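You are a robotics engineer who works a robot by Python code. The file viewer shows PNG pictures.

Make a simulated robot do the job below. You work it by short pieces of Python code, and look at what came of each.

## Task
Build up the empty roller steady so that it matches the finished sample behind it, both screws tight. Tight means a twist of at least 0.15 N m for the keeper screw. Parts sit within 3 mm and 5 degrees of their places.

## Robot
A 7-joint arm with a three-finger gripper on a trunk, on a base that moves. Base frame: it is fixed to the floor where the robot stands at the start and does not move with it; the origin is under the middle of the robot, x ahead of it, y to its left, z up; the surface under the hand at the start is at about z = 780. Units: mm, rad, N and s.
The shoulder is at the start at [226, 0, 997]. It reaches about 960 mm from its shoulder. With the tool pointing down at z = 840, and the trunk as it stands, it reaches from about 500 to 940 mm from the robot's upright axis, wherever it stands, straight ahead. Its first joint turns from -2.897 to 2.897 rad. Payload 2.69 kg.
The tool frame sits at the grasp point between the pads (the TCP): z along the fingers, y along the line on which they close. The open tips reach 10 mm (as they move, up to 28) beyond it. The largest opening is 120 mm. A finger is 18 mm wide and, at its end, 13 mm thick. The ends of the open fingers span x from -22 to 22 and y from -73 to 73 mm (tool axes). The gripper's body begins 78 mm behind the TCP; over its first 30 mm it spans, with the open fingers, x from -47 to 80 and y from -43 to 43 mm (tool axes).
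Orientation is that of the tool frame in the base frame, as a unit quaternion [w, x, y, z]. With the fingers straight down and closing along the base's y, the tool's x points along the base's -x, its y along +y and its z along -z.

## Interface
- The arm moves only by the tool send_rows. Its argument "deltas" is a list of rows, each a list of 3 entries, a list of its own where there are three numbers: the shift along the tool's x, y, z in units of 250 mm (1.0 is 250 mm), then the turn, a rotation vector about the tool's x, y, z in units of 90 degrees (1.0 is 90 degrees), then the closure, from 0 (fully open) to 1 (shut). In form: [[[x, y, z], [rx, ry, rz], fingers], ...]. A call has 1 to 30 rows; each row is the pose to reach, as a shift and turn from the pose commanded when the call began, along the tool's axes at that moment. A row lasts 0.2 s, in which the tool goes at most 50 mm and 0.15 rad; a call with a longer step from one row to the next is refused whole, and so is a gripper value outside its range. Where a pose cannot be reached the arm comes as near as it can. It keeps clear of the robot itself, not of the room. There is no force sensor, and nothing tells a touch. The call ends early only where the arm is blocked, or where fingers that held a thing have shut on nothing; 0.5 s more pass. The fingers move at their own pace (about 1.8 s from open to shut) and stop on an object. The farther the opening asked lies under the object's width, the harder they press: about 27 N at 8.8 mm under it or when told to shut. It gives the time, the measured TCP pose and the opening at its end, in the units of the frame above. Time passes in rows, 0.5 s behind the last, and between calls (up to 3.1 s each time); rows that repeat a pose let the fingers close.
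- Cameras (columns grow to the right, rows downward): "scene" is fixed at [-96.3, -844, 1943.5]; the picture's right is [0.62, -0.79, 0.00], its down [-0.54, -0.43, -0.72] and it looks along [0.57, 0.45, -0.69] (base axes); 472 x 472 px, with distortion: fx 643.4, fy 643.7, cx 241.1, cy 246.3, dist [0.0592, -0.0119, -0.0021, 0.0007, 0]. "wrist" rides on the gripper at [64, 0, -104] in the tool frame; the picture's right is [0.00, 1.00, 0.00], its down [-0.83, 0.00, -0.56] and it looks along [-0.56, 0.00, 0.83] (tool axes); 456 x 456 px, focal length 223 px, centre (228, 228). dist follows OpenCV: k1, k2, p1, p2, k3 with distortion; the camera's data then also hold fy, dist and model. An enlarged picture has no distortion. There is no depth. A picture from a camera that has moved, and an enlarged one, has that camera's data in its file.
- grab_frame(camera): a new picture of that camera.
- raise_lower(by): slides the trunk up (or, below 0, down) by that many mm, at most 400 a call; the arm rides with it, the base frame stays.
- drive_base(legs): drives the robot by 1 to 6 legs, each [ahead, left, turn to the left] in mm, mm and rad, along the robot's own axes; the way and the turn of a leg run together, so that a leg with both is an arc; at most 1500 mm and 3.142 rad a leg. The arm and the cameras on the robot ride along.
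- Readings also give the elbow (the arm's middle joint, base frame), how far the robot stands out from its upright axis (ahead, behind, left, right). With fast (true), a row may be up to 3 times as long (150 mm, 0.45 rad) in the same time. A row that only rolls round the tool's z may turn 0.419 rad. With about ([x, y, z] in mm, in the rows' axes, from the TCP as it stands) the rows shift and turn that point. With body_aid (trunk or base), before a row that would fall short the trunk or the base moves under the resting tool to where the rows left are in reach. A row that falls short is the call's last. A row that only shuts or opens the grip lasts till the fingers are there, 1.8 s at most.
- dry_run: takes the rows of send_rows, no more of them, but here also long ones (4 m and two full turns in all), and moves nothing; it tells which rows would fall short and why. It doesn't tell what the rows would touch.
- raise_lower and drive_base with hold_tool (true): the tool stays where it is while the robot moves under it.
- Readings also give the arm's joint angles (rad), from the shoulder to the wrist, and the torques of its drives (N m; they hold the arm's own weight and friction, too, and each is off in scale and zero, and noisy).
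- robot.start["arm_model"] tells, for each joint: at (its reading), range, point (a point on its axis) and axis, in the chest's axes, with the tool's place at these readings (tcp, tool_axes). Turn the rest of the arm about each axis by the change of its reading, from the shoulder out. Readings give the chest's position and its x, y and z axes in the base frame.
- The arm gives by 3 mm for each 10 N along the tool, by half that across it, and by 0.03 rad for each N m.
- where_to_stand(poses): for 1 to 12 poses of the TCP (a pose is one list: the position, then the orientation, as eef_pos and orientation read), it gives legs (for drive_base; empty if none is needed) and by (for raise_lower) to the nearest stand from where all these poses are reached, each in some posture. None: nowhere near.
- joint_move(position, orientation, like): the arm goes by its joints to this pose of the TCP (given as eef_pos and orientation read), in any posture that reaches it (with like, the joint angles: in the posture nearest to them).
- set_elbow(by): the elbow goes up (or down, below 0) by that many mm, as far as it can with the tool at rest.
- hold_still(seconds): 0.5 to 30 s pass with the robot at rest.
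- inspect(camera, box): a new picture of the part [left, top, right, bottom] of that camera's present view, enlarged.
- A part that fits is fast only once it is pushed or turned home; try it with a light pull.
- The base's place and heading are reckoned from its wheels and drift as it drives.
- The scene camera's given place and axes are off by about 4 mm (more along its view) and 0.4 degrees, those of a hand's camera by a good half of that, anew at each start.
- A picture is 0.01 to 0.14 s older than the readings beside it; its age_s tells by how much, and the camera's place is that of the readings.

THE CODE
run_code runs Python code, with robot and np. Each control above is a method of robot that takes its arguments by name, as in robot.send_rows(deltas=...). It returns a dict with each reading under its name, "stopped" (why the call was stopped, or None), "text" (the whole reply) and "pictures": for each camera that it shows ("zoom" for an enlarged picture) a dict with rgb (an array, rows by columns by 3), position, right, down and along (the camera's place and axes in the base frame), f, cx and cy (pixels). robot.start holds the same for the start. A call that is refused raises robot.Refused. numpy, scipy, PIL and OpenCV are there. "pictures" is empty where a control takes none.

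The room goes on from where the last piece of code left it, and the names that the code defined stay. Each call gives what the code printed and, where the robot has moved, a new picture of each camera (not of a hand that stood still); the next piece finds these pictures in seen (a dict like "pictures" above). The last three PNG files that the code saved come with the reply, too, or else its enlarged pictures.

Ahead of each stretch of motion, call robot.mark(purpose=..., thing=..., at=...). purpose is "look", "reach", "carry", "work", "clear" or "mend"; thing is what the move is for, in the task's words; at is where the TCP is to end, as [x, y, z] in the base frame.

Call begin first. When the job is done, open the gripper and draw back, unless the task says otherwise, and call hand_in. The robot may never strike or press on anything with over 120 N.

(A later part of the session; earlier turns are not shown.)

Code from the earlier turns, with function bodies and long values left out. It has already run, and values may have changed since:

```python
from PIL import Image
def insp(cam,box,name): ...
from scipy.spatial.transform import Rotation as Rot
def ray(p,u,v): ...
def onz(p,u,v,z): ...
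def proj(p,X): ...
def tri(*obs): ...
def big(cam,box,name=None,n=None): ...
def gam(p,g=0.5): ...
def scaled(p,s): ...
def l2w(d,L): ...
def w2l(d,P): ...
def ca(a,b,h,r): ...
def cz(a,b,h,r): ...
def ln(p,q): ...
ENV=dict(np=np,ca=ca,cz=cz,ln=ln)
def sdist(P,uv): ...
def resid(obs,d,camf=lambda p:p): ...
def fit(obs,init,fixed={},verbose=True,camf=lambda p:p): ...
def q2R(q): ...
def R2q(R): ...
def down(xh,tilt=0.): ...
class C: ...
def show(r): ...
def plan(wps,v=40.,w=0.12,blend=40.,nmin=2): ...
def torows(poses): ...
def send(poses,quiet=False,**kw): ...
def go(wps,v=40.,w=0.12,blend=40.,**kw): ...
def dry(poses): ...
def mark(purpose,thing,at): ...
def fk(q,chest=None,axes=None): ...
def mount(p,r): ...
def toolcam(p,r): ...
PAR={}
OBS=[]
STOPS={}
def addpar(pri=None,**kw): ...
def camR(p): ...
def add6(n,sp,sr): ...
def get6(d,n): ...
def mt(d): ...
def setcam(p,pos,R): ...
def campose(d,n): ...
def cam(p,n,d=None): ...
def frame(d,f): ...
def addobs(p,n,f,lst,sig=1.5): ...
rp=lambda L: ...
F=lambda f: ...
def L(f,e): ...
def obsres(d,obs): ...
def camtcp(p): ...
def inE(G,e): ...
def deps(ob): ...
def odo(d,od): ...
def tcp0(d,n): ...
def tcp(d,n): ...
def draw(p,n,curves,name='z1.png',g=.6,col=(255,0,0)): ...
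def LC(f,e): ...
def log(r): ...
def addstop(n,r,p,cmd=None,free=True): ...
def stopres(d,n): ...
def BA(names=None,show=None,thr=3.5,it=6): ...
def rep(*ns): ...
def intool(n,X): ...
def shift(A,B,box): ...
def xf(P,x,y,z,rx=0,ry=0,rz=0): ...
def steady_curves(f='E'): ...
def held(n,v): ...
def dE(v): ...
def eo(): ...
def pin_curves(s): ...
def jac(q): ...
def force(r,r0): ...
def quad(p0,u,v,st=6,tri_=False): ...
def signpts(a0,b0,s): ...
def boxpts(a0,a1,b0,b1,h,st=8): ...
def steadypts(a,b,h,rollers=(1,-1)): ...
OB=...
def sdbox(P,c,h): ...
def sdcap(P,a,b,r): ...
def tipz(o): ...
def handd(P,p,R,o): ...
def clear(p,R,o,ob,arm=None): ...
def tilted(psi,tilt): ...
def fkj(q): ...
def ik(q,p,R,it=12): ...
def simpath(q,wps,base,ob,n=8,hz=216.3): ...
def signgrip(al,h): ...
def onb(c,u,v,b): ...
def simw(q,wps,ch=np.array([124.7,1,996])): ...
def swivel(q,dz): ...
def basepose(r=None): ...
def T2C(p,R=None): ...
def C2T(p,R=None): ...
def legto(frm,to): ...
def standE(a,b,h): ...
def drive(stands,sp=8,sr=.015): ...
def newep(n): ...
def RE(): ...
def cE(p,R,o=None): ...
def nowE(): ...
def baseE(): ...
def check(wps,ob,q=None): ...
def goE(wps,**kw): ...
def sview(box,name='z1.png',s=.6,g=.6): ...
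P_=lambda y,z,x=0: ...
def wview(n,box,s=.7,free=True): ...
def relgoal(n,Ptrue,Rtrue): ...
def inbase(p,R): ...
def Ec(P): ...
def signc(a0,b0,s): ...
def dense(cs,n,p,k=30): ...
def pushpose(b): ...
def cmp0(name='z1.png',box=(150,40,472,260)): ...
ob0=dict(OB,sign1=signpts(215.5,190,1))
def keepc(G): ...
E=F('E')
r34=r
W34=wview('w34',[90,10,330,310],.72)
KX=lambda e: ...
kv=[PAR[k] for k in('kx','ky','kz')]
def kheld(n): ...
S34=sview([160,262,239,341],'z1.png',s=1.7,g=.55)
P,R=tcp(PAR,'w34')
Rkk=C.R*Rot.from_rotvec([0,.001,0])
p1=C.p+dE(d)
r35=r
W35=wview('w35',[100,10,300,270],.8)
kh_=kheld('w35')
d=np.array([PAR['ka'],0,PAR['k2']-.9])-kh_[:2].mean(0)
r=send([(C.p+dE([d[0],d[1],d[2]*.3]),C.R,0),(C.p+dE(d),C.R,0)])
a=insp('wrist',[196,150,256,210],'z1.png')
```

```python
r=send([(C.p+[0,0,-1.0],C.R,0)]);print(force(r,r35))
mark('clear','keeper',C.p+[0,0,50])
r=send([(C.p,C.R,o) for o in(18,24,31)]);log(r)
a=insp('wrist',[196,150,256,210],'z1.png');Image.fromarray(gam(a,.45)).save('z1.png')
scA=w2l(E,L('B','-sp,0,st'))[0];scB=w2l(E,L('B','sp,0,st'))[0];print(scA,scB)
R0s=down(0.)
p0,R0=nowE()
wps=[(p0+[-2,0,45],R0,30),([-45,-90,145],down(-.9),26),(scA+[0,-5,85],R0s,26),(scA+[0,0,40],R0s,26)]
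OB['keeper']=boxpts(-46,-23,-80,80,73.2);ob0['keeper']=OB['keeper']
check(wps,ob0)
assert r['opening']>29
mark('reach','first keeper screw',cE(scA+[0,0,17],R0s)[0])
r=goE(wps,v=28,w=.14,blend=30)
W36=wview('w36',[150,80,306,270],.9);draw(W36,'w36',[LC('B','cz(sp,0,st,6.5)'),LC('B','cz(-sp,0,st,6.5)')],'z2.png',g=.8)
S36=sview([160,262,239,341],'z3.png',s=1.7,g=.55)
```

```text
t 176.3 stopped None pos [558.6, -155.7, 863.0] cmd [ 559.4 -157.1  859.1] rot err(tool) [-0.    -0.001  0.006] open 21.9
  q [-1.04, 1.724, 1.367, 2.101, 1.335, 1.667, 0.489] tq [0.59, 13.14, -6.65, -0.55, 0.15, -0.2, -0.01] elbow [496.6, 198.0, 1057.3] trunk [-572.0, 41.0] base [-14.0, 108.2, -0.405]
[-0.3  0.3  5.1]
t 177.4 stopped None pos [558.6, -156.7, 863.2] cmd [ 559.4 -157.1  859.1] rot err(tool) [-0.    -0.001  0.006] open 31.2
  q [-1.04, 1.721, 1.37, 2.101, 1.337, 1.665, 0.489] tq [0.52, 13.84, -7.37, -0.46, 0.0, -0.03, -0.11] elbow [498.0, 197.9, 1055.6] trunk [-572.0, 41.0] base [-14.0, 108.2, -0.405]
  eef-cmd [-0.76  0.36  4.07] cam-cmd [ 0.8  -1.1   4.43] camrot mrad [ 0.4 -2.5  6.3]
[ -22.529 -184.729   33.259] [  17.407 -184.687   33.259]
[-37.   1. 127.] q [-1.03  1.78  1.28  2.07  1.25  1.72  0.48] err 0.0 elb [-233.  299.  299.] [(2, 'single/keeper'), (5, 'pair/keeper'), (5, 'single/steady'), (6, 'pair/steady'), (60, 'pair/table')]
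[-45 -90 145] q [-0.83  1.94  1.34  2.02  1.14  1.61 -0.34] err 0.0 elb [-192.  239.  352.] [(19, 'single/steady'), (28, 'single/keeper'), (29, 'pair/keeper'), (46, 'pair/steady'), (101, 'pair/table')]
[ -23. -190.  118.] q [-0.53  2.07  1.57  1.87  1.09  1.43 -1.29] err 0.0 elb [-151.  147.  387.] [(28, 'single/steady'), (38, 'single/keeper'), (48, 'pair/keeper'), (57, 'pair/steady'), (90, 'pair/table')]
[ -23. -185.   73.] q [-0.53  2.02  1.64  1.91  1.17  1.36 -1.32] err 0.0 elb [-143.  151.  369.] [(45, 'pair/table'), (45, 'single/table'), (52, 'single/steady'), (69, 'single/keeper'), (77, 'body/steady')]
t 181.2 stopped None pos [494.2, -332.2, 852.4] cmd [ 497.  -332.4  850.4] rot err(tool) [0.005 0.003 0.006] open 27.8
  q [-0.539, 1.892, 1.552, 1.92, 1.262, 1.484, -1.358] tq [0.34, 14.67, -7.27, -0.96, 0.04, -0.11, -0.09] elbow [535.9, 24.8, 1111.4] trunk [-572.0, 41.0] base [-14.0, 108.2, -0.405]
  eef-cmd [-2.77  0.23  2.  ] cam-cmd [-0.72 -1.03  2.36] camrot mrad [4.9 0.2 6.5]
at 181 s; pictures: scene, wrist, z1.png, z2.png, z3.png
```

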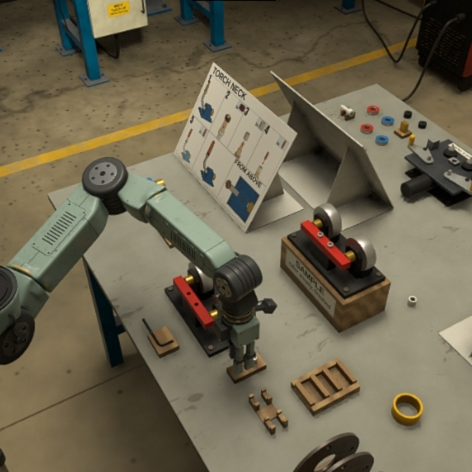

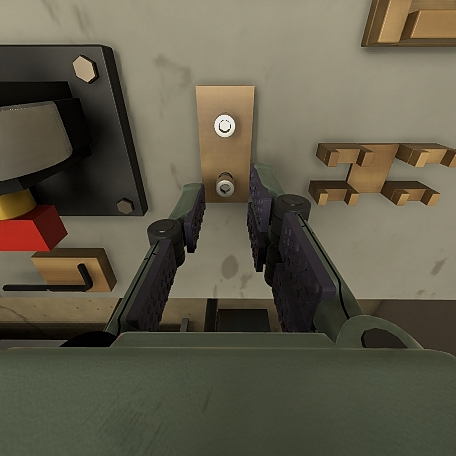

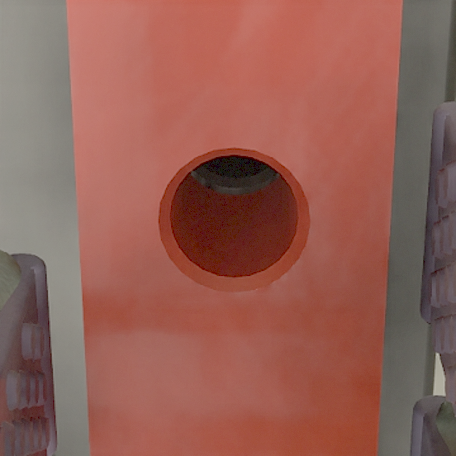

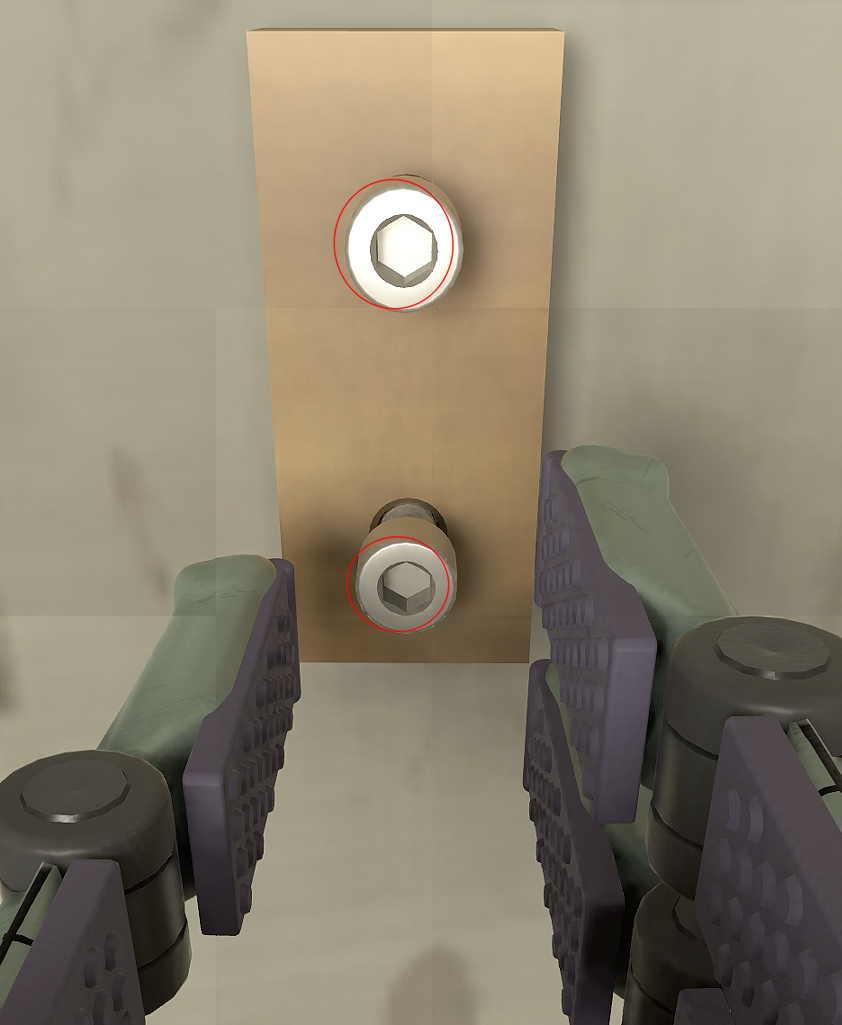

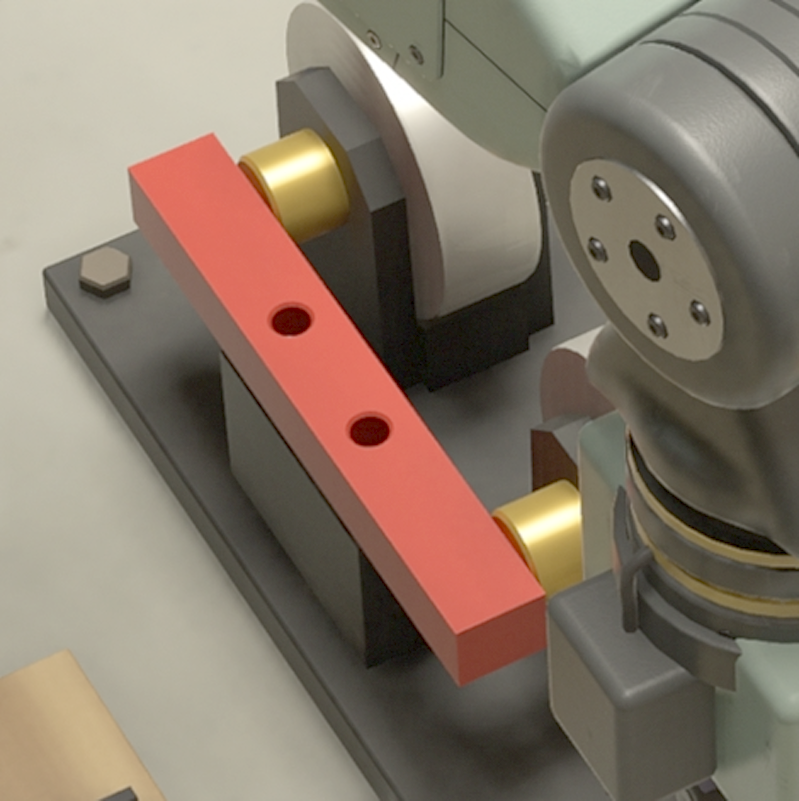

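```python
addobs(W36,'w36','B',[('sp,0,st',(404,251)),('-sp,0,st',(406.5,587)),('sa,sw,sk',(247,31)),('sa,-sw,sk',(565,31)),('-sa,-sw,sk',(528,663))],1.3)
addpar(1,Ka=-34.6,Kb=0);addpar(.01,Kth=0)
KE=lambda e:f'xf(({e}),Ka,Kb,0,0,0,Kth)'
addobs(S36,'scene','E',[(KE('0,sb,k2'),(292,319)),(KE('0,-sb,k2'),(369,429)),(KE('-kw,kb,k2'),(128,168)),(KE('kw,kb,k2'),(212,134)),(KE('kw,-kb,k2'),(545,595)),(KE('-kw,-kb,k2'),(456,634))],1.5)
BA(show='Ka Kb Kth k2 st')
print(intool('w36',L('B','-sp,0,st')))
Rt=down(PAR['Eth']);gsc,Rsc=relgoal('w36',L('B','-sp,0,st')-Rt.apply([0,.7,16.3]),Rt)
r36=C.last
r=go([(gsc,Rsc,24)],v=10);log(r);r37=r
Wa=big('wrist',[190,150,266,250])
r=send([(gsc,Rsc,0)]);log(r);print(force(r,r37))
Wb=big('wrist',[190,150,266,250])
Image.fromarray(np.hstack([gam(Wa,.7),gam(Wb,.7)])).save('z1.png')
```

```text
k2=73.26(0.36), st=33.30(0.22), Ka=-34.63(0.20), Kb=0.60(0.32), Kth=0.0013(0.0022) rms 0.72
[-0.018 -1.152 39.703]
t 182.5 stopped None pos [494.7, -331.5, 829.7] cmd [ 497.8 -330.6  827. ] rot err(tool) [ 0.002 -0.002  0.012] open 24.9
  q [-0.545, 1.864, 1.587, 1.937, 1.297, 1.45, -1.361] tq [0.81, 14.78, -7.22, -0.89, 0.06, -0.11, -0.14] elbow [536.6, 25.7, 1098.6] trunk [-572.0, 41.0] base [-14.0, 108.2, -0.405]
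  eef-cmd [-3.13 -0.93  2.7 ] cam-cmd [-1.66 -0.17  3.83] camrot mrad [ 2.7 -2.7 10.2]
t 183.5 stopped None pos [494.7, -331.6, 829.8] cmd [ 497.8 -330.6  827. ] rot err(tool) [-0.    -0.004  0.008] open 12.8
  q [-0.545, 1.866, 1.587, 1.937, 1.297, 1.449, -1.368] tq [0.59, 14.7, -7.44, -1.13, 0.02, -0.03, -0.09] elbow [536.6, 25.7, 1098.6] trunk [-572.0, 41.0] base [-14.0, 108.2, -0.405]
  eef-cmd [-3.13 -1.03  2.8 ] cam-cmd [-0.24 -0.45  2.32] camrot mrad [ 4.1 -1.   6. ]
[ 0.3 -0.2 -0.4]
at 184 s; pictures: scene, wrist, z1.png
```

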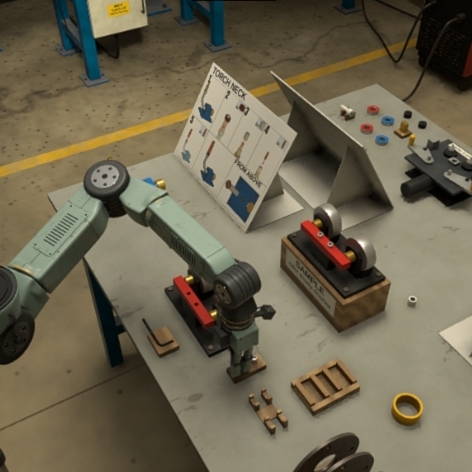

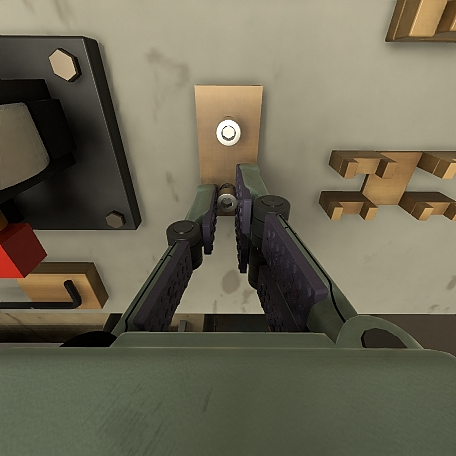

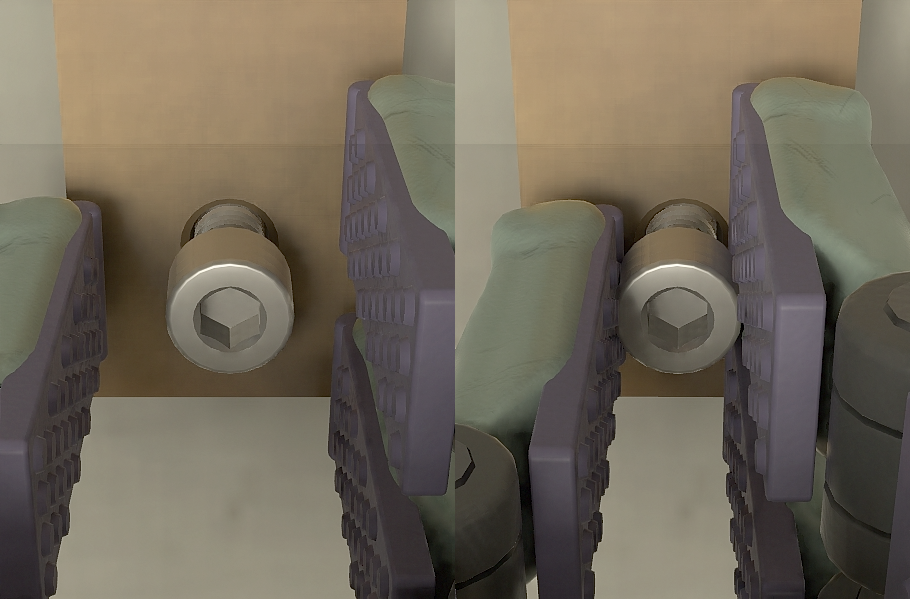

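```python
H1=np.array([PAR['ka'],PAR['sb']+.2,0]);H2=np.array([PAR['ka'],-PAR['sb']+.2,0])
Rin=down(np.radians(104));p0,R0=nowE()
wps=[(p0+[0,0,45],R0,0),([-40,-135,150],down(.6),0),(H1+[0,0,145],Rin,0),(H1+[0,0,128.5],Rin,0)]
check([(p,R,13) for p,R,o in wps]+[(H1+[0,0,100],Rin,13)],ob0)
mark('carry','first keeper screw',cE(H1+[0,0,105],Rin)[0])
r=goE(wps,v=24,w=.14,blend=20);r38=r
W38=wview('w38',[140,0,340,270],.8);draw(W38,'w38',[LC('E',KE('cz(0,sb,k2,5.3)')),LC('E',KE('cz(0,-sb,k2,5.3)'))],g=.6,col=(0,255,255))
S38=sview([160,252,239,331],'z2.png',s=1.7,g=.55)
```

```text
[ -22. -183.   95.] q [-0.54  1.92  1.51  1.9   1.22  1.51 -1.35] err 0.0 elb [-134.  162.  339.] [(28, 'pair/table'), (28, 'single/table'), (51, 'single/steady'), (63, 'body/steady'), (72, 'single/keeper')]
[ -40 -135  150] q [-0.72  2.05  1.42  1.96  1.07  1.52 -1.86] err 0.0 elb [-181.  198.  388.] [(53, 'pair/steady'), (54, 'single/steady'), (58, 'single/keeper'), (69, 'pair/keeper'), (74, 'pair/table')]
[-35.  19. 145.] q [-1.15  2.16  1.45  2.03  0.99  1.41 -2.68] err 0.0 elb [-290.  272.  420.] [(22, 'pair/steady'), (44, 'pair/keeper'), (44, 'single/keeper'), (47, 'single/steady'), (117, 'body/steady')]
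[-35.  19. 128.] q [-1.14  2.15  1.49  2.06  1.02  1.38 -2.69] err 0.0 elb [-286.  274.  415.] [(20, 'pair/steady'), (28, 'pair/keeper'), (28, 'single/keeper'), (42, 'single/steady'), (101, 'body/steady')]
[-35.  19. 100.] q [-1.12  2.12  1.55  2.09  1.07  1.33 -2.71] err 0.0 elb [-279.  277.  406.] [(-1, 'pair/keeper'), (-1, 'single/keeper'), (14, 'pair/steady'), (17, 'single/steady'), (72, 'body/steady')]
t 187.6 stopped None pos [566.6, -138.6, 908.1] cmd [ 567.7 -140.   905.8] rot err(tool) [-0.003  0.     0.01 ] open 12.8
  q [-1.121, 1.948, 1.375, 2.059, 1.154, 1.56, -2.775] tq [0.41, 12.37, -6.72, -2.14, 0.1, -0.09, -0.02] elbow [464.5, 205.7, 1132.2] trunk [-572.0, 41.0] base [-14.0, 108.2, -0.405]
  eef-cmd [-1.07  1.4   2.35] cam-cmd [-2.17  0.86  2.2 ] camrot mrad [-2.8  3.4  9.4]
at 188 s; pictures: scene, wrist, z1.png, z2.png
```

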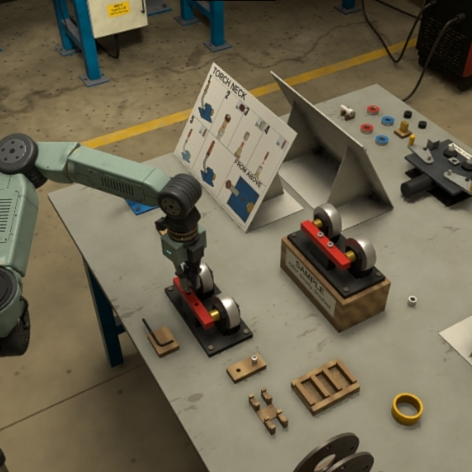

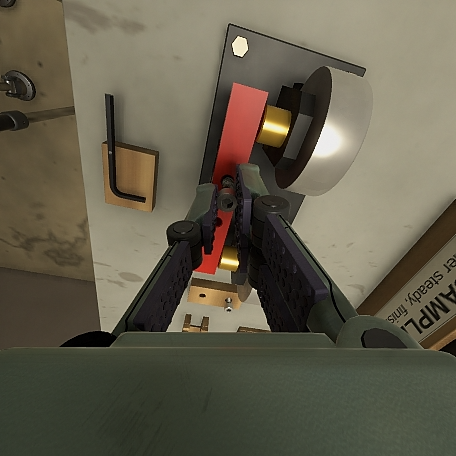

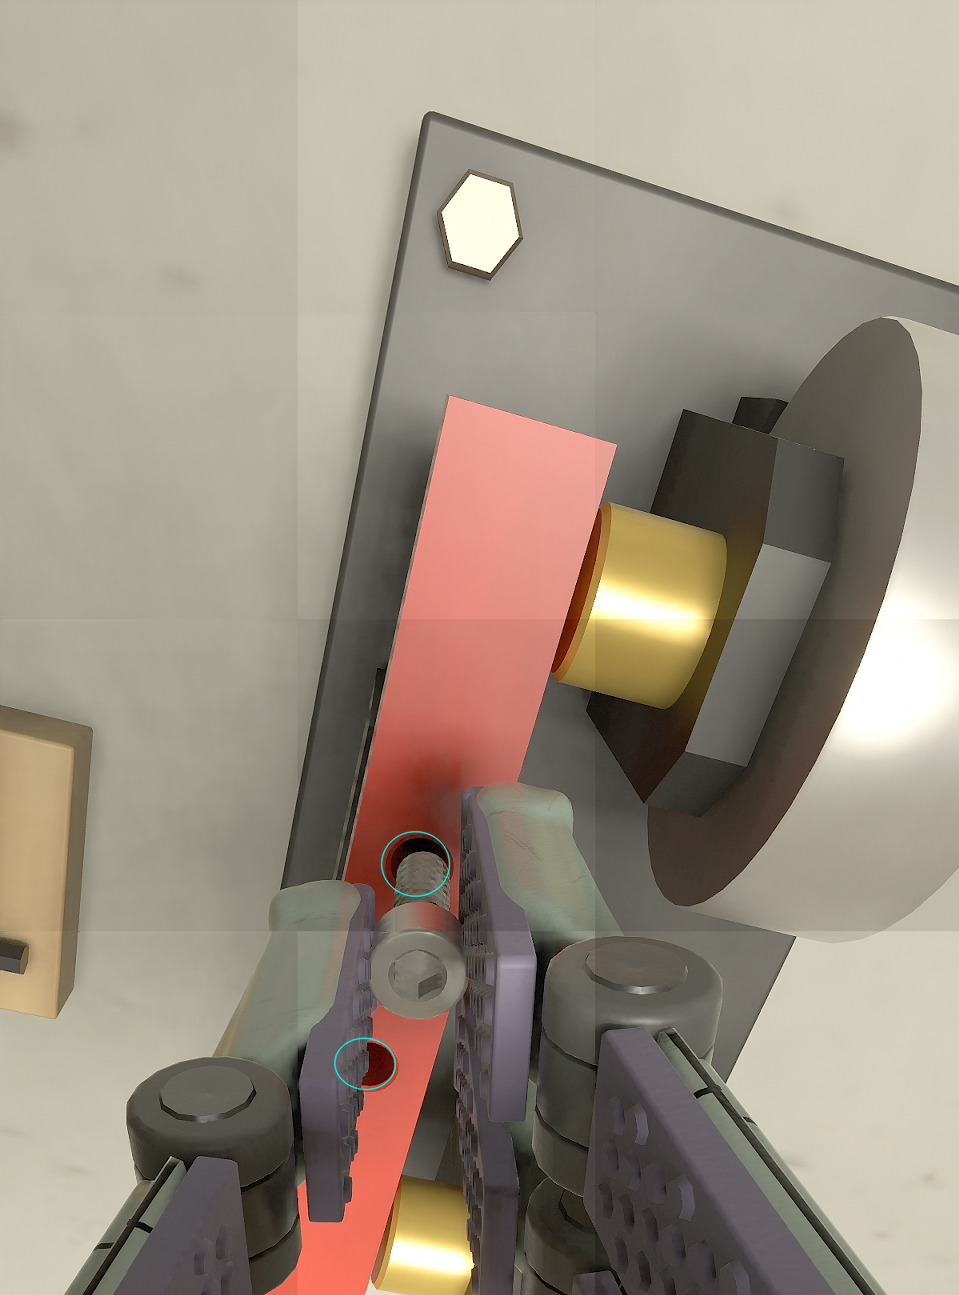

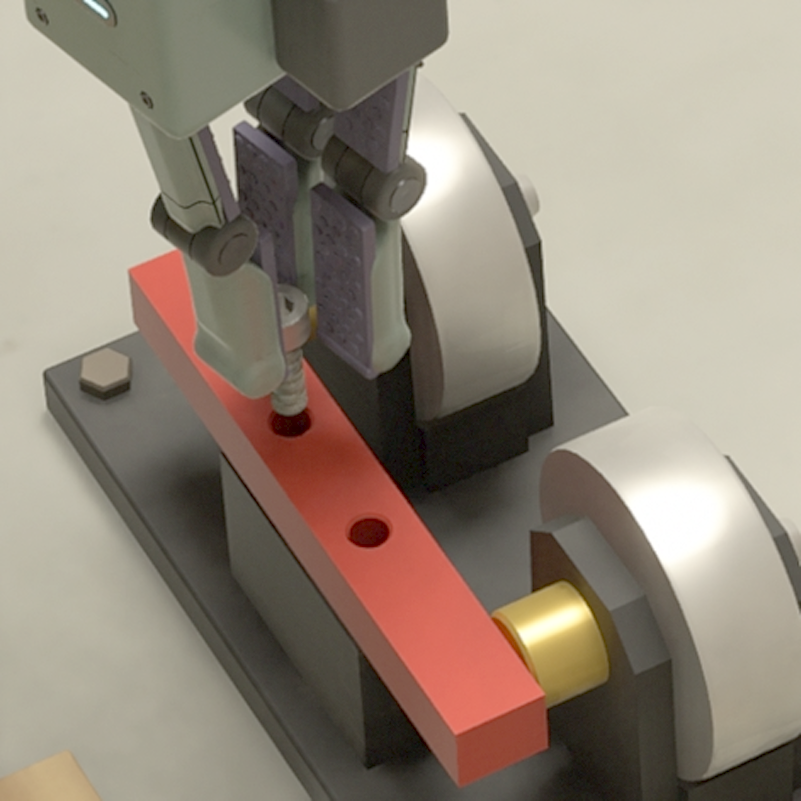

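```python
addobs(W38,'w38','E',[('-ba,bb,bh',(480,223)),('c1,rb+cb,ph',(683,409)),('c1,rb+cw,cs',(776,437)),('c2,rb+cw,cs',(845,458)),('c1,rb+ct,ch',(763,544)),('c2,rb+ct,ch',(830,563)),('c1,rb-ct,ch',(686,751)),('c2,rb-ct,ch',(747,766)),('c1,rb-cw,cs',(644,803)),('c1,rb-cb,ph',(586,713)),
(KE('-kw,kb,k2'),(449,396)),(KE('kw,kb,k2'),(617,445)),(KE('cz(0,sb,k2,5.3)'),[(417,832),(383,866)]),(KE('cz(0,-sb,k2,5.3)'),[(398,1066),(372,1090)])],1.3)
addpar(3,n1x=0,n1y=0,n1z=16.3,nL=33);addpar(.02,n1rx=0,n1ry=0)
NX=lambda e,k=1:f'xf({e},n{k}x,n{k}y,n{k}z,n{k}rx,n{k}ry,0)'
addobs(W38,'tool',None,[(NX('(0,0,0)'),(418,975)),(NX('cz(0,0,nL-.5,4)'),[(424,851),(398,875),(450,877)]),(NX('cz(0,0,.5,6.5)'),[(418,1019),(370,972)])],1.3)
addobs(S38,'scene','@w38',[(NX('cz(0,0,nL-.5,4)'),[(289,416),(272,403),(307,403)]),(NX('cz(0,0,.5,6.5)'),[(287,285),(309,303)])],1.5)
BA(show='n1x n1y n1z nL n1rx n1ry Ka Kb Kth')
def sheld(n,k): return held(n,xf([[0,0,0],[0,0,PAR['nL']]],*[PAR[f'n{k}'+c] for c in('x','y','z','rx','ry')]))
sp_=sheld('w38',1);print(sp_,held('w38',[0,0,20]))
tgt=np.array([PAR['ka'],PAR['sb'],0])*.5+.5*np.array(eval(KE('0,sb,0'),ENV,PAR));d=tgt-(sp_[1]*.7+sp_[0]*.3);d[2]=PAR['k1']-sp_[1,2];print(d)
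assert np.abs(d[:2]).max()<2
p1=C.p+dE(d)
r=go([(p1+[0,0,19],None,0),(p1+[0,0,3],None,0)],v=5,blend=2);log(r);f=force(r,r38);print(f);r39=r
if f[2]<7:
    r=go([(p1+[0,0,-2],None,0)],v=3);log(r);print(force(r,r39))
W39=wview('w39',[170,120,290,270],.8,free=False);Image.fromarray(gam(W39,.6)).save('z1.png')
S39=sview([160,252,239,331],'z2.png',s=1.5,g=.55)
```

```text
Ka=-34.70(0.13), Kb=0.57(0.12), Kth=0.0005(0.0015), n1x=0.65(0.29), n1y=0.46(0.16), n1z=16.89(1.25), nL=33.06(0.50), n1rx=-0.0143(0.0053), n1ry=-0.0006(0.0086) rms 0.72
[[-34.686  20.096 111.363]
 [-34.149  20.296  78.311]] [[-34.971  19.367 108.249]]
[ -0.358  -0.97  -22.769]
t 189.2 stopped None pos [565.8, -140.0, 888.8] cmd [ 567.  -140.8  886. ] rot err(tool) [-0.003  0.     0.01 ] open 12.8
  q [-1.115, 1.918, 1.405, 2.08, 1.194, 1.541, -2.789] tq [0.08, 13.1, -6.98, -1.84, 0.05, -0.12, -0.14] elbow [468.2, 209.1, 1125.2] trunk [-572.0, 41.0] base [-14.0, 108.2, -0.405]
  eef-cmd [-1.19  0.77  2.82] cam-cmd [0.05 1.35 3.25] camrot mrad [-4.9  3.7  8.2]
[ 0.9 -1.1 -1.8]
t 190.2 stopped None pos [565.5, -140.4, 883.7] cmd [ 567.  -140.8  881. ] rot err(tool) [-0.003  0.003  0.012] open 12.2
  q [-1.114, 1.913, 1.415, 2.086, 1.203, 1.534, -2.791] tq [0.55, 12.52, -6.6, -2.81, 0.34, -0.24, -0.09] elbow [471.7, 209.8, 1117.2] trunk [-572.0, 41.0] base [-14.0, 108.2, -0.405]
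  eef-cmd [-1.49  0.37  2.72] cam-cmd [-0.82  1.19  3.43] camrot mrad [-1.8  2.4 10.1]
[-1.4  2.9  2.3]
at 190 s; pictures: scene, wrist, z1.png, z2.png
```

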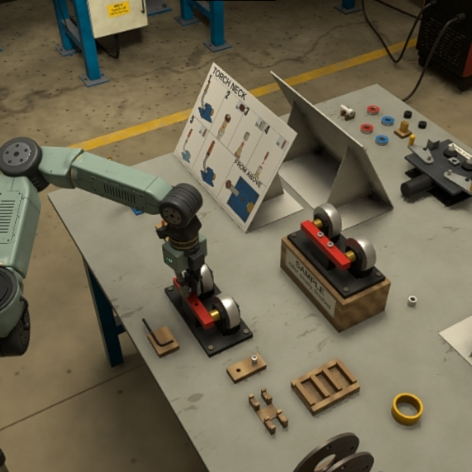

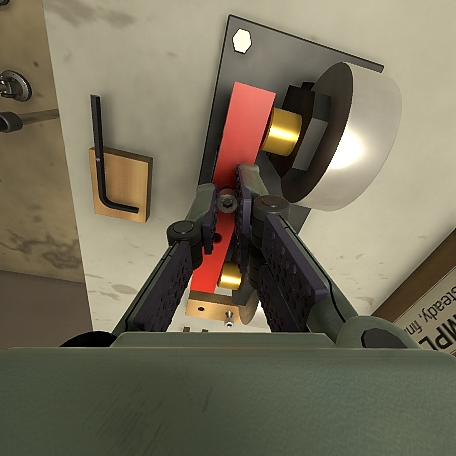

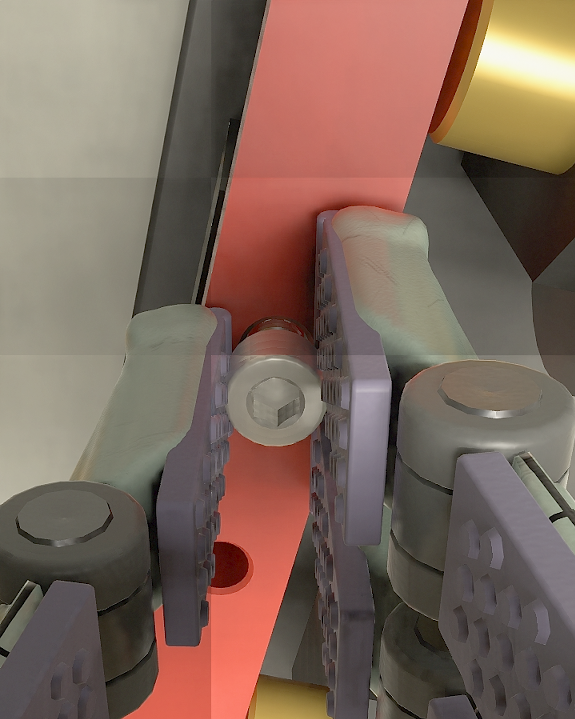

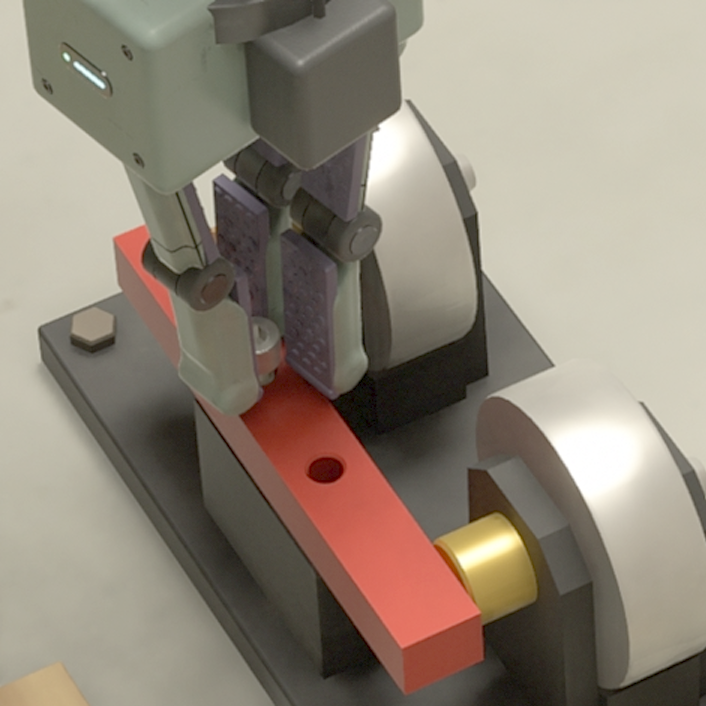

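```python
def headxy(p,u,v,z):
    o,d=ray(cam(p,'tool'),u,v);return o+d*(z-o[2])/d[2]
print(headxy(W38,418,975,16.9),headxy(W39,275,402,16.9))
def rollposes(ang,dz,o,ax=(0,0),step=.4,o_end=None,dxy=np.zeros(3)):
    N=2
    while True:
        k=np.arange(N);wt=np.minimum(1,np.minimum((k+1)/2.,(N-k)/2.))
        if wt.sum()*step>=abs(ang): break
        N+=1
    c=C.p+C.R.apply([ax[0],ax[1],0]);out=[]
    for s in np.cumsum(wt)/wt.sum():
        R=C.R*Rot.from_rotvec([0,0,ang*s]);out.append((c-R.apply([ax[0],ax[1],0])+s*(np.array([0,0,-dz])+dxy),R,o))
    return out
mark('work','first keeper screw',C.p+[0,0,-3])
ps=rollposes(5.6,1.1,0,(.45,.4),step=.33)
try: r=send(ps)
except robot.Refused as e: print('refused',e)
log(C.last);print(force(C.last,r39))
W40=wview('w40',[140,100,320,270],.8,free=False);Image.fromarray(gam(W40,.6)).save('z1.png')
```

```text
[ 0.735  0.244 16.9  ] [ 0.309  0.372 16.9  ]
t 194.2 stopped None pos [566.4, -139.9, 883.0] cmd [ 567.3 -141.   879.9] rot err(tool) [0.003 0.005 0.012] open 11.1
  q [-1.059, 1.679, 1.293, 2.08, 1.333, 1.763, 2.742] tq [1.38, 13.78, -7.43, -1.54, 0.63, -0.71, -0.08] elbow [495.1, 206.1, 1045.9] trunk [-572.0, 41.0] base [-14.0, 108.3, -0.405]
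  eef-cmd [-0.93  1.08  3.12] cam-cmd [-0.49  2.37  2.51] camrot mrad [ 0.8  7.6 12.5]
[-2.7 -1.1 -1. ]
at 194 s; pictures: scene, wrist, z1.png
```

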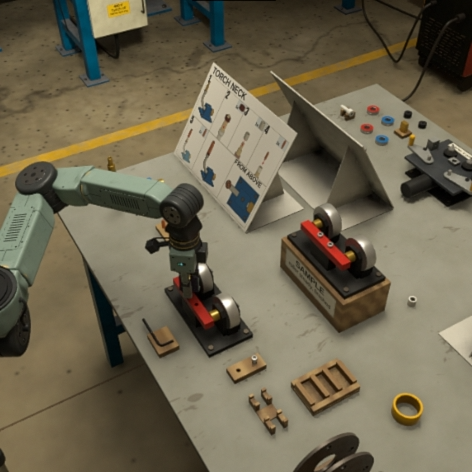

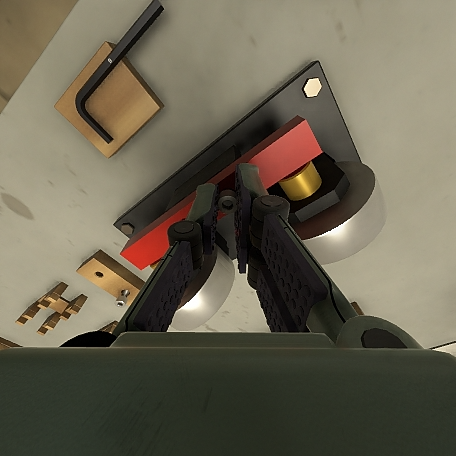

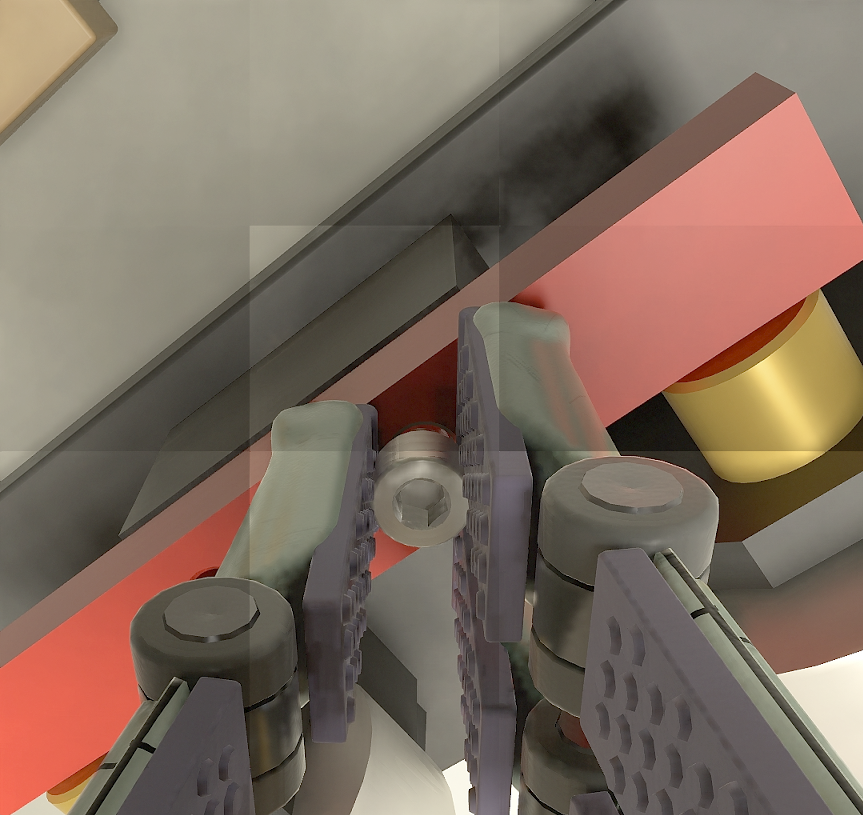

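```python
addobs(W40,'w40','E',[('ka-qw,qb,ph',(450,215)),('ka-qw,-qb,ph',(172,429)),('ka-qw,-qb,k1',(118,538)),('ka-qw,qb,k1',(457,287)),('c1,rb-ct,ch',(743,541)),('c2,rb-ct,ch',(776,587))],1.3)
BA(show='Ka');print('axis point',held('w40',[0,.85,20]),'head',headxy(W40,421,503,16.9))
c=cam(W40,'w40');print('keeper corner',w2l(E,onz(c,796,94,PAR['Z']+PAR['k2'])),eval(KE('-kw,kb,k2'),ENV,PAR))
def headh(p,n,u,v,H):
    o,d=ray(cam(p,n),u,v);o1=w2l(F('E'),o)[0];d1=w2l(F('E'),o+d)[0]-o1
    t=(np.array(H[:2])-o1[:2])@d1[:2]/(d1[:2]@d1[:2]);return o1+t*d1
HA=np.array([PAR['ka'],PAR['sb'],0]);HB=np.array([PAR['ka'],-PAR['sb'],0])
print('head top',headh(W40,'w40',421,503,HA))
AX=(0,.85)
r=send([(C.p,C.R,17)]);assert r['opening']>15
r=send(rollposes(-5.6,-.5,17,AX,step=.415));log(r)
W41=wview('w41',[160,70,340,270],.8);Image.fromarray(gam(W41,.6)).save('z1.png')
```

```text
Ka=-34.70(0.13) rms 0.72
axis point [[-34.778  19.28   82.924]] head [-0.357  0.619 16.9  ]
keeper corner [[-45.405  80.191  73.347]] [-45.708  80.319  73.275]
head top [-34.673  18.918  86.161]
t 194.7 stopped None pos [564.8, -141.0, 883.1] cmd [ 567.3 -141.   879.9] rot err(tool) [ 0.002 -0.001  0.006] open 17.3
  q [-1.061, 1.677, 1.292, 2.084, 1.339, 1.756, 2.737] tq [0.57, 13.97, -6.84, -0.51, 0.04, -0.07, -0.16] elbow [493.6, 203.5, 1042.3] trunk [-572.0, 41.0] base [-13.9, 108.2, -0.407]
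t 198.3 stopped None pos [566.3, -138.5, 882.5] cmd [ 567.2 -140.4  880.4] rot err(tool) [-0.     0.     0.007] open 17.3
  q [-1.121, 1.944, 1.44, 2.084, 1.183, 1.497, -2.777] tq [0.79, 13.17, -6.36, -2.3, 0.06, -0.08, -0.14] elbow [463.7, 206.5, 1131.1] trunk [-572.0, 41.0] base [-14.0, 108.2, -0.405]
  eef-cmd [-0.93  1.92  2.12] cam-cmd [-0.4   1.99  3.04] camrot mrad [-1.8  0.5  5.9]
at 198 s; pictures: scene, wrist, z1.png
```

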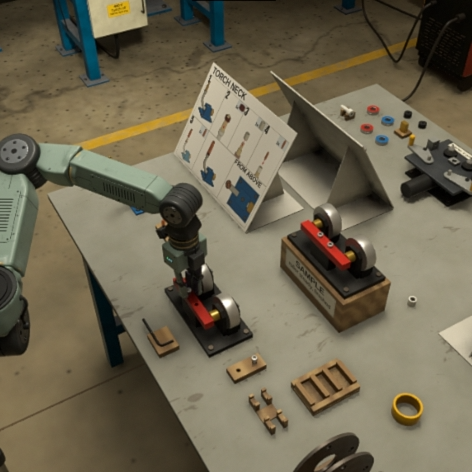

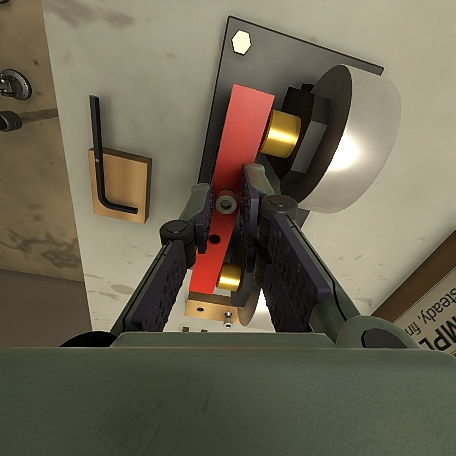

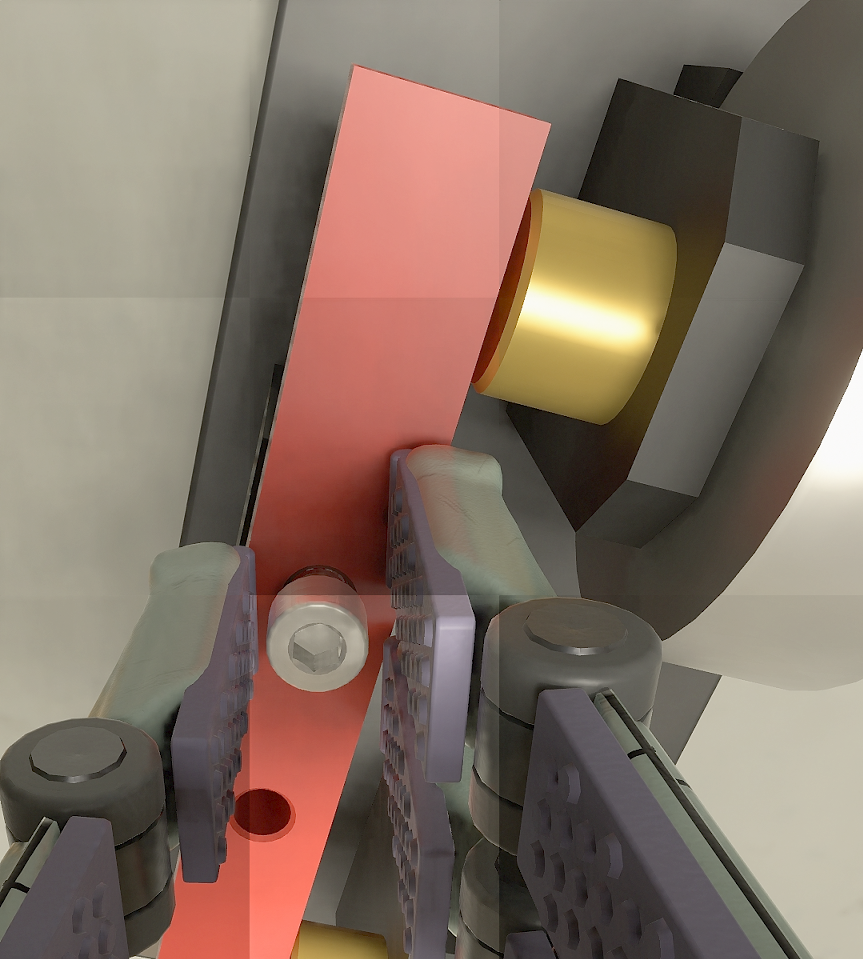

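```python
addobs(W41,'w41','E',[('c1,rb+cb,ph',(619,78)),('c1,rb+cw,cs',(741,116)),('c2,rb+cw,cs',(820,141)),('c1,rb+ct,ch',(725,242)),('c2,rb+ct,ch',(803,265)),('c1,rb-ct,ch',(629,479)),('c2,rb-ct,ch',(697,496)),('c1,rb-cw,cs',(577,531)),('ka-qw,qb,ph',(273,364))],1.3)
BA(show='Ka');ap=held('w41',[0,.85,20])[0];print('axis point',ap,'tcp',held('w41',[0,0,0]),'head top',headh(W41,'w41',317,648,HA))
c=cam(W41,'w41');print('other hole',w2l(E,onz(c,262,815,PAR['Z']+PAR['k2'])))
def tq7(r): return r['joint torques'][6]
def stroke(ang,dz,dxy=np.zeros(3)):
    if np.any(dxy): send([(C.p+dxy,C.R,C.o),(C.p+dxy,C.R,0)],quiet=True)
    else: send([(C.p,C.R,0)],quiet=True)
    r0=C.last;r=send(rollposes(ang,dz,0,AX,step=.415),quiet=True)
    print('stroke: open',r0['opening'],r['opening'],'q7',r['joint angles'][6],'tq7',tq7(r0),'->',tq7(r),'force',force(r,r0),'lag',(C.R.inv()*q2R(r['orientation'])).as_rotvec()[2].round(4),r['stopped'])
    return r
def wind(ang,dz,o=16.5):
    r=send([(C.p,C.R,o)],quiet=True)
    if r['opening']<15: r=send([(C.p,C.R,o)],quiet=True)
    assert r['opening']>15
    return send(rollposes(-ang,-dz,o,AX,step=.415),quiet=True)
def headpic(): return gam(robot.inspect(camera='wrist',box=[190,165,266,241])['pictures']['zoom'],.65)[60:360,110:340]
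pics=[headpic()]
d=HA-ap;d[2]=0
stroke(5.6,1.0,dE(d));pics.append(headpic())
wind(5.6,1.0);pics.append(headpic())
Image.fromarray(np.hstack(pics)).save('z1.png')
W42=wview('w42',[160,70,340,270],.8);print('cheek',shift(W41,W42,(600,60,840,300)),'keeper',shift(W41,W42,(330,45,570,150)),'head',shift(W41,W42,(262,600,372,700)))
```

```text
Ka=-34.70(0.13) rms 0.72
axis point [-33.575  19.828  83.464] tcp [[-34.423  19.612 103.463]] head top [-34.626  18.978  86.379]
other hole [[-34.605 -18.534  73.351]]
stroke: open 11.7 11.2 q7 2.747 tq7 -0.15 -> -0.11 force [ 2.2 -3.7 -3.6] lag 0.009 None
cheek (15, -8, 0.98) keeper (15, -11, 0.97) head (11, -11, 0.86)
at 207 s; pictures: scene, wrist, z1.png
```

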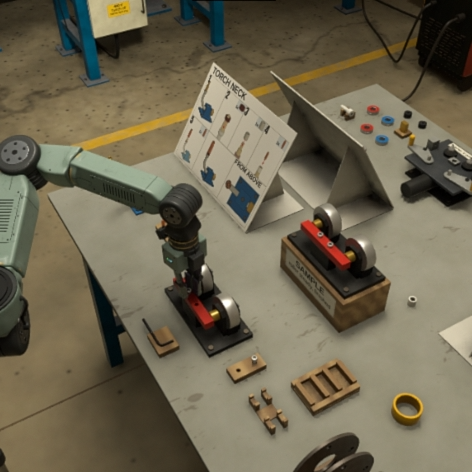

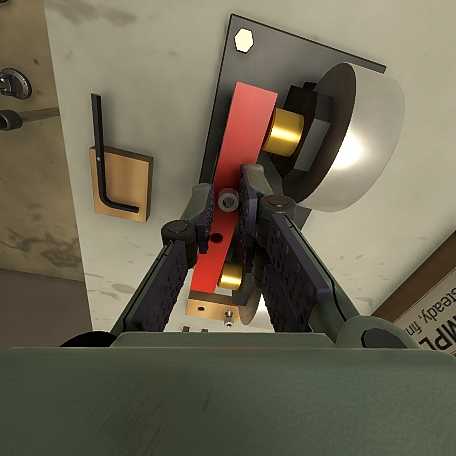

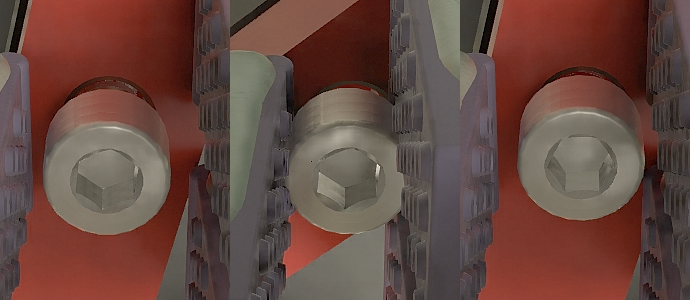

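```python
pics=[]
for i in range(3):
    r=stroke(5.6,1.1);tight=tq7(r)>0.08
    if tight or r['stopped']: pics.append(headpic());break
    wind(5.6,1.1);pics.append(headpic())
    Wn=scaled(big('wrist',[160,70,340,270]),.8);print('cheek',shift(W41,Wn,(600,60,840,300)),'keeper',shift(W41,Wn,(330,45,570,150)),'hole',shift(W41,Wn,(238,780,305,850)),'head',shift(W41,Wn,(262,600,372,700)))
Image.fromarray(np.hstack(pics)).save('z1.png')
```

```text
stroke: open 11.4 11.2 q7 2.745 tq7 -0.14 -> -0.09 force [-0.4 -3.  -1.3] lag 0.0117 None
cheek (18, -9, 0.98) keeper (20, -12, 0.97) hole (10, -8, 0.97) head (14, -18, 0.83)
stroke: open 11.8 11.3 q7 2.735 tq7 -0.14 -> -0.15 force [ 1.4 -4.4 -0.8] lag 0.0117 None
cheek (11, -8, 0.99) keeper (12, -8, 0.98) hole (10, -7, 0.97) head (11, -20, 0.81)
stroke: open 11.2 9.7 q7 2.744 tq7 -0.14 -> -0.15 force [ 1.  -1.2  1.8] lag 0.0107 None
cheek (6, -14, 0.98) keeper (7, -16, 0.97) hole (4, -11, 0.99) head (5, -29, 0.77)
at 232 s; pictures: scene, wrist, z1.png
```

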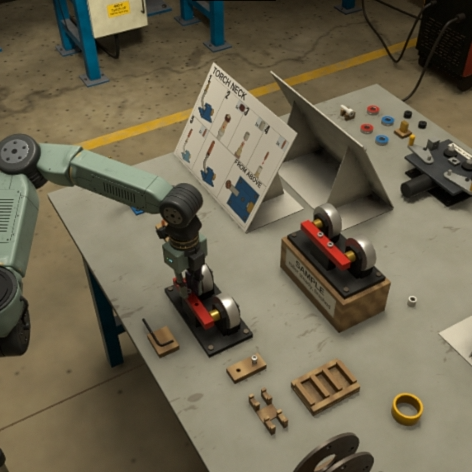

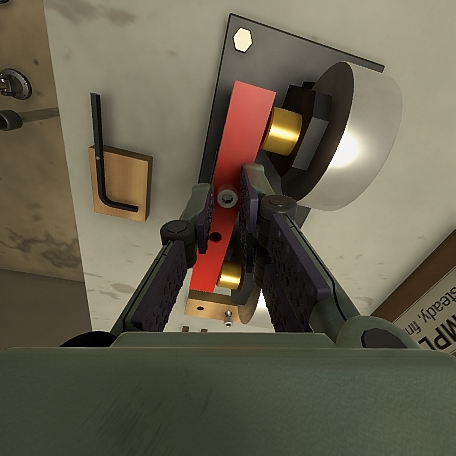

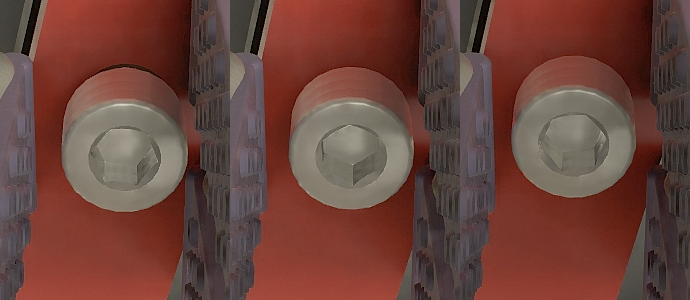

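```python
r=send([(C.p+[0,0,-.6],C.R,0)]);pics=[headpic()]
for i in range(3):
    r=send(rollposes(1.85,.25,0,AX,step=.38),quiet=True);pics.append(headpic())
    print('open',r['opening'],'q7',r['joint angles'][6],'tq',r['joint torques'],'lag',(C.R.inv()*q2R(r['orientation'])).as_rotvec()[2].round(4),r['stopped'])
    if tq7(r)>0.0 or r['stopped']: break
Image.fromarray(np.hstack(pics)).save('z1.png')
```

```text
t 232.4 stopped None pos [565.7, -139.3, 883.8] cmd [ 565.9 -140.8  879.8] rot err(tool) [-0.003  0.003  0.005] open 10.7
  q [-1.119, 1.95, 1.436, 2.086, 1.18, 1.499, -2.784] tq [1.14, 12.99, -6.48, -2.06, 0.36, -0.5, -0.14] elbow [467.5, 211.6, 1132.5] trunk [-572.0, 41.0] base [-14.0, 108.2, -0.405]
open 10.7 q7 -0.995 tq [1.79, 13.85, -6.47, -0.61, 0.58, -0.65, -0.06] lag 0.01 None
open 10.9 q7 0.853 tq [2.92, 11.74, -5.9, 0.4, -0.49, -1.2, -0.17] lag 0.0096 None
open 10.1 q7 2.697 tq [1.91, 13.2, -5.34, 0.04, -0.22, -0.31, 0.1] lag 0.0061 None
at 237 s; pictures: scene, wrist, z1.png
```

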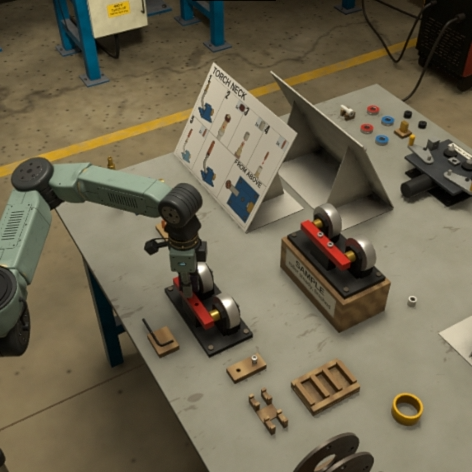

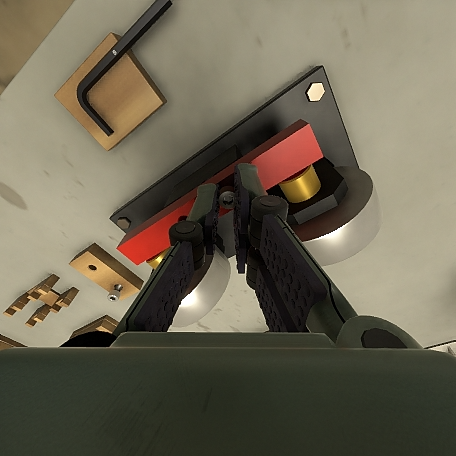

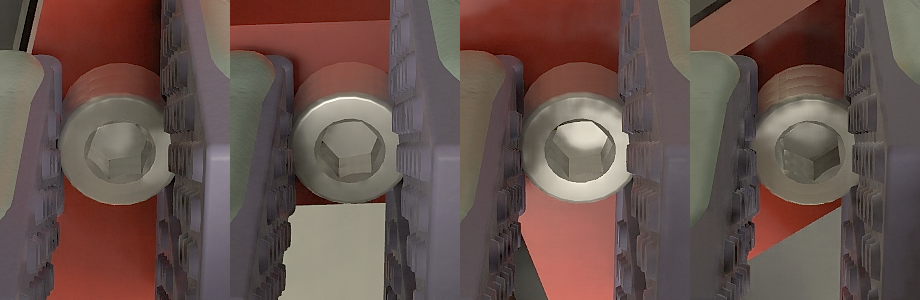

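```python
def tqs(n=6): return np.array([robot.hold_still(seconds=.5)['joint torques'][6] for _ in range(n)])
t_=tqs(6);print(t_,t_.mean())
base7=np.array([s['r']['joint torques'][6] for s in STOPS.values()]);print('baseline',base7.mean(),base7.std())
W43=wview('w43',[100,70,340,290],.75,free=False);draw(W43,'w43',[],g=.55)
```

```text
[ 0.02  0.01  0.03  0.   -0.03 -0.05] -0.003333333333333334
baseline -0.09128205128205127 0.047994630425063134
at 240 s; pictures: scene, wrist, z1.png
```

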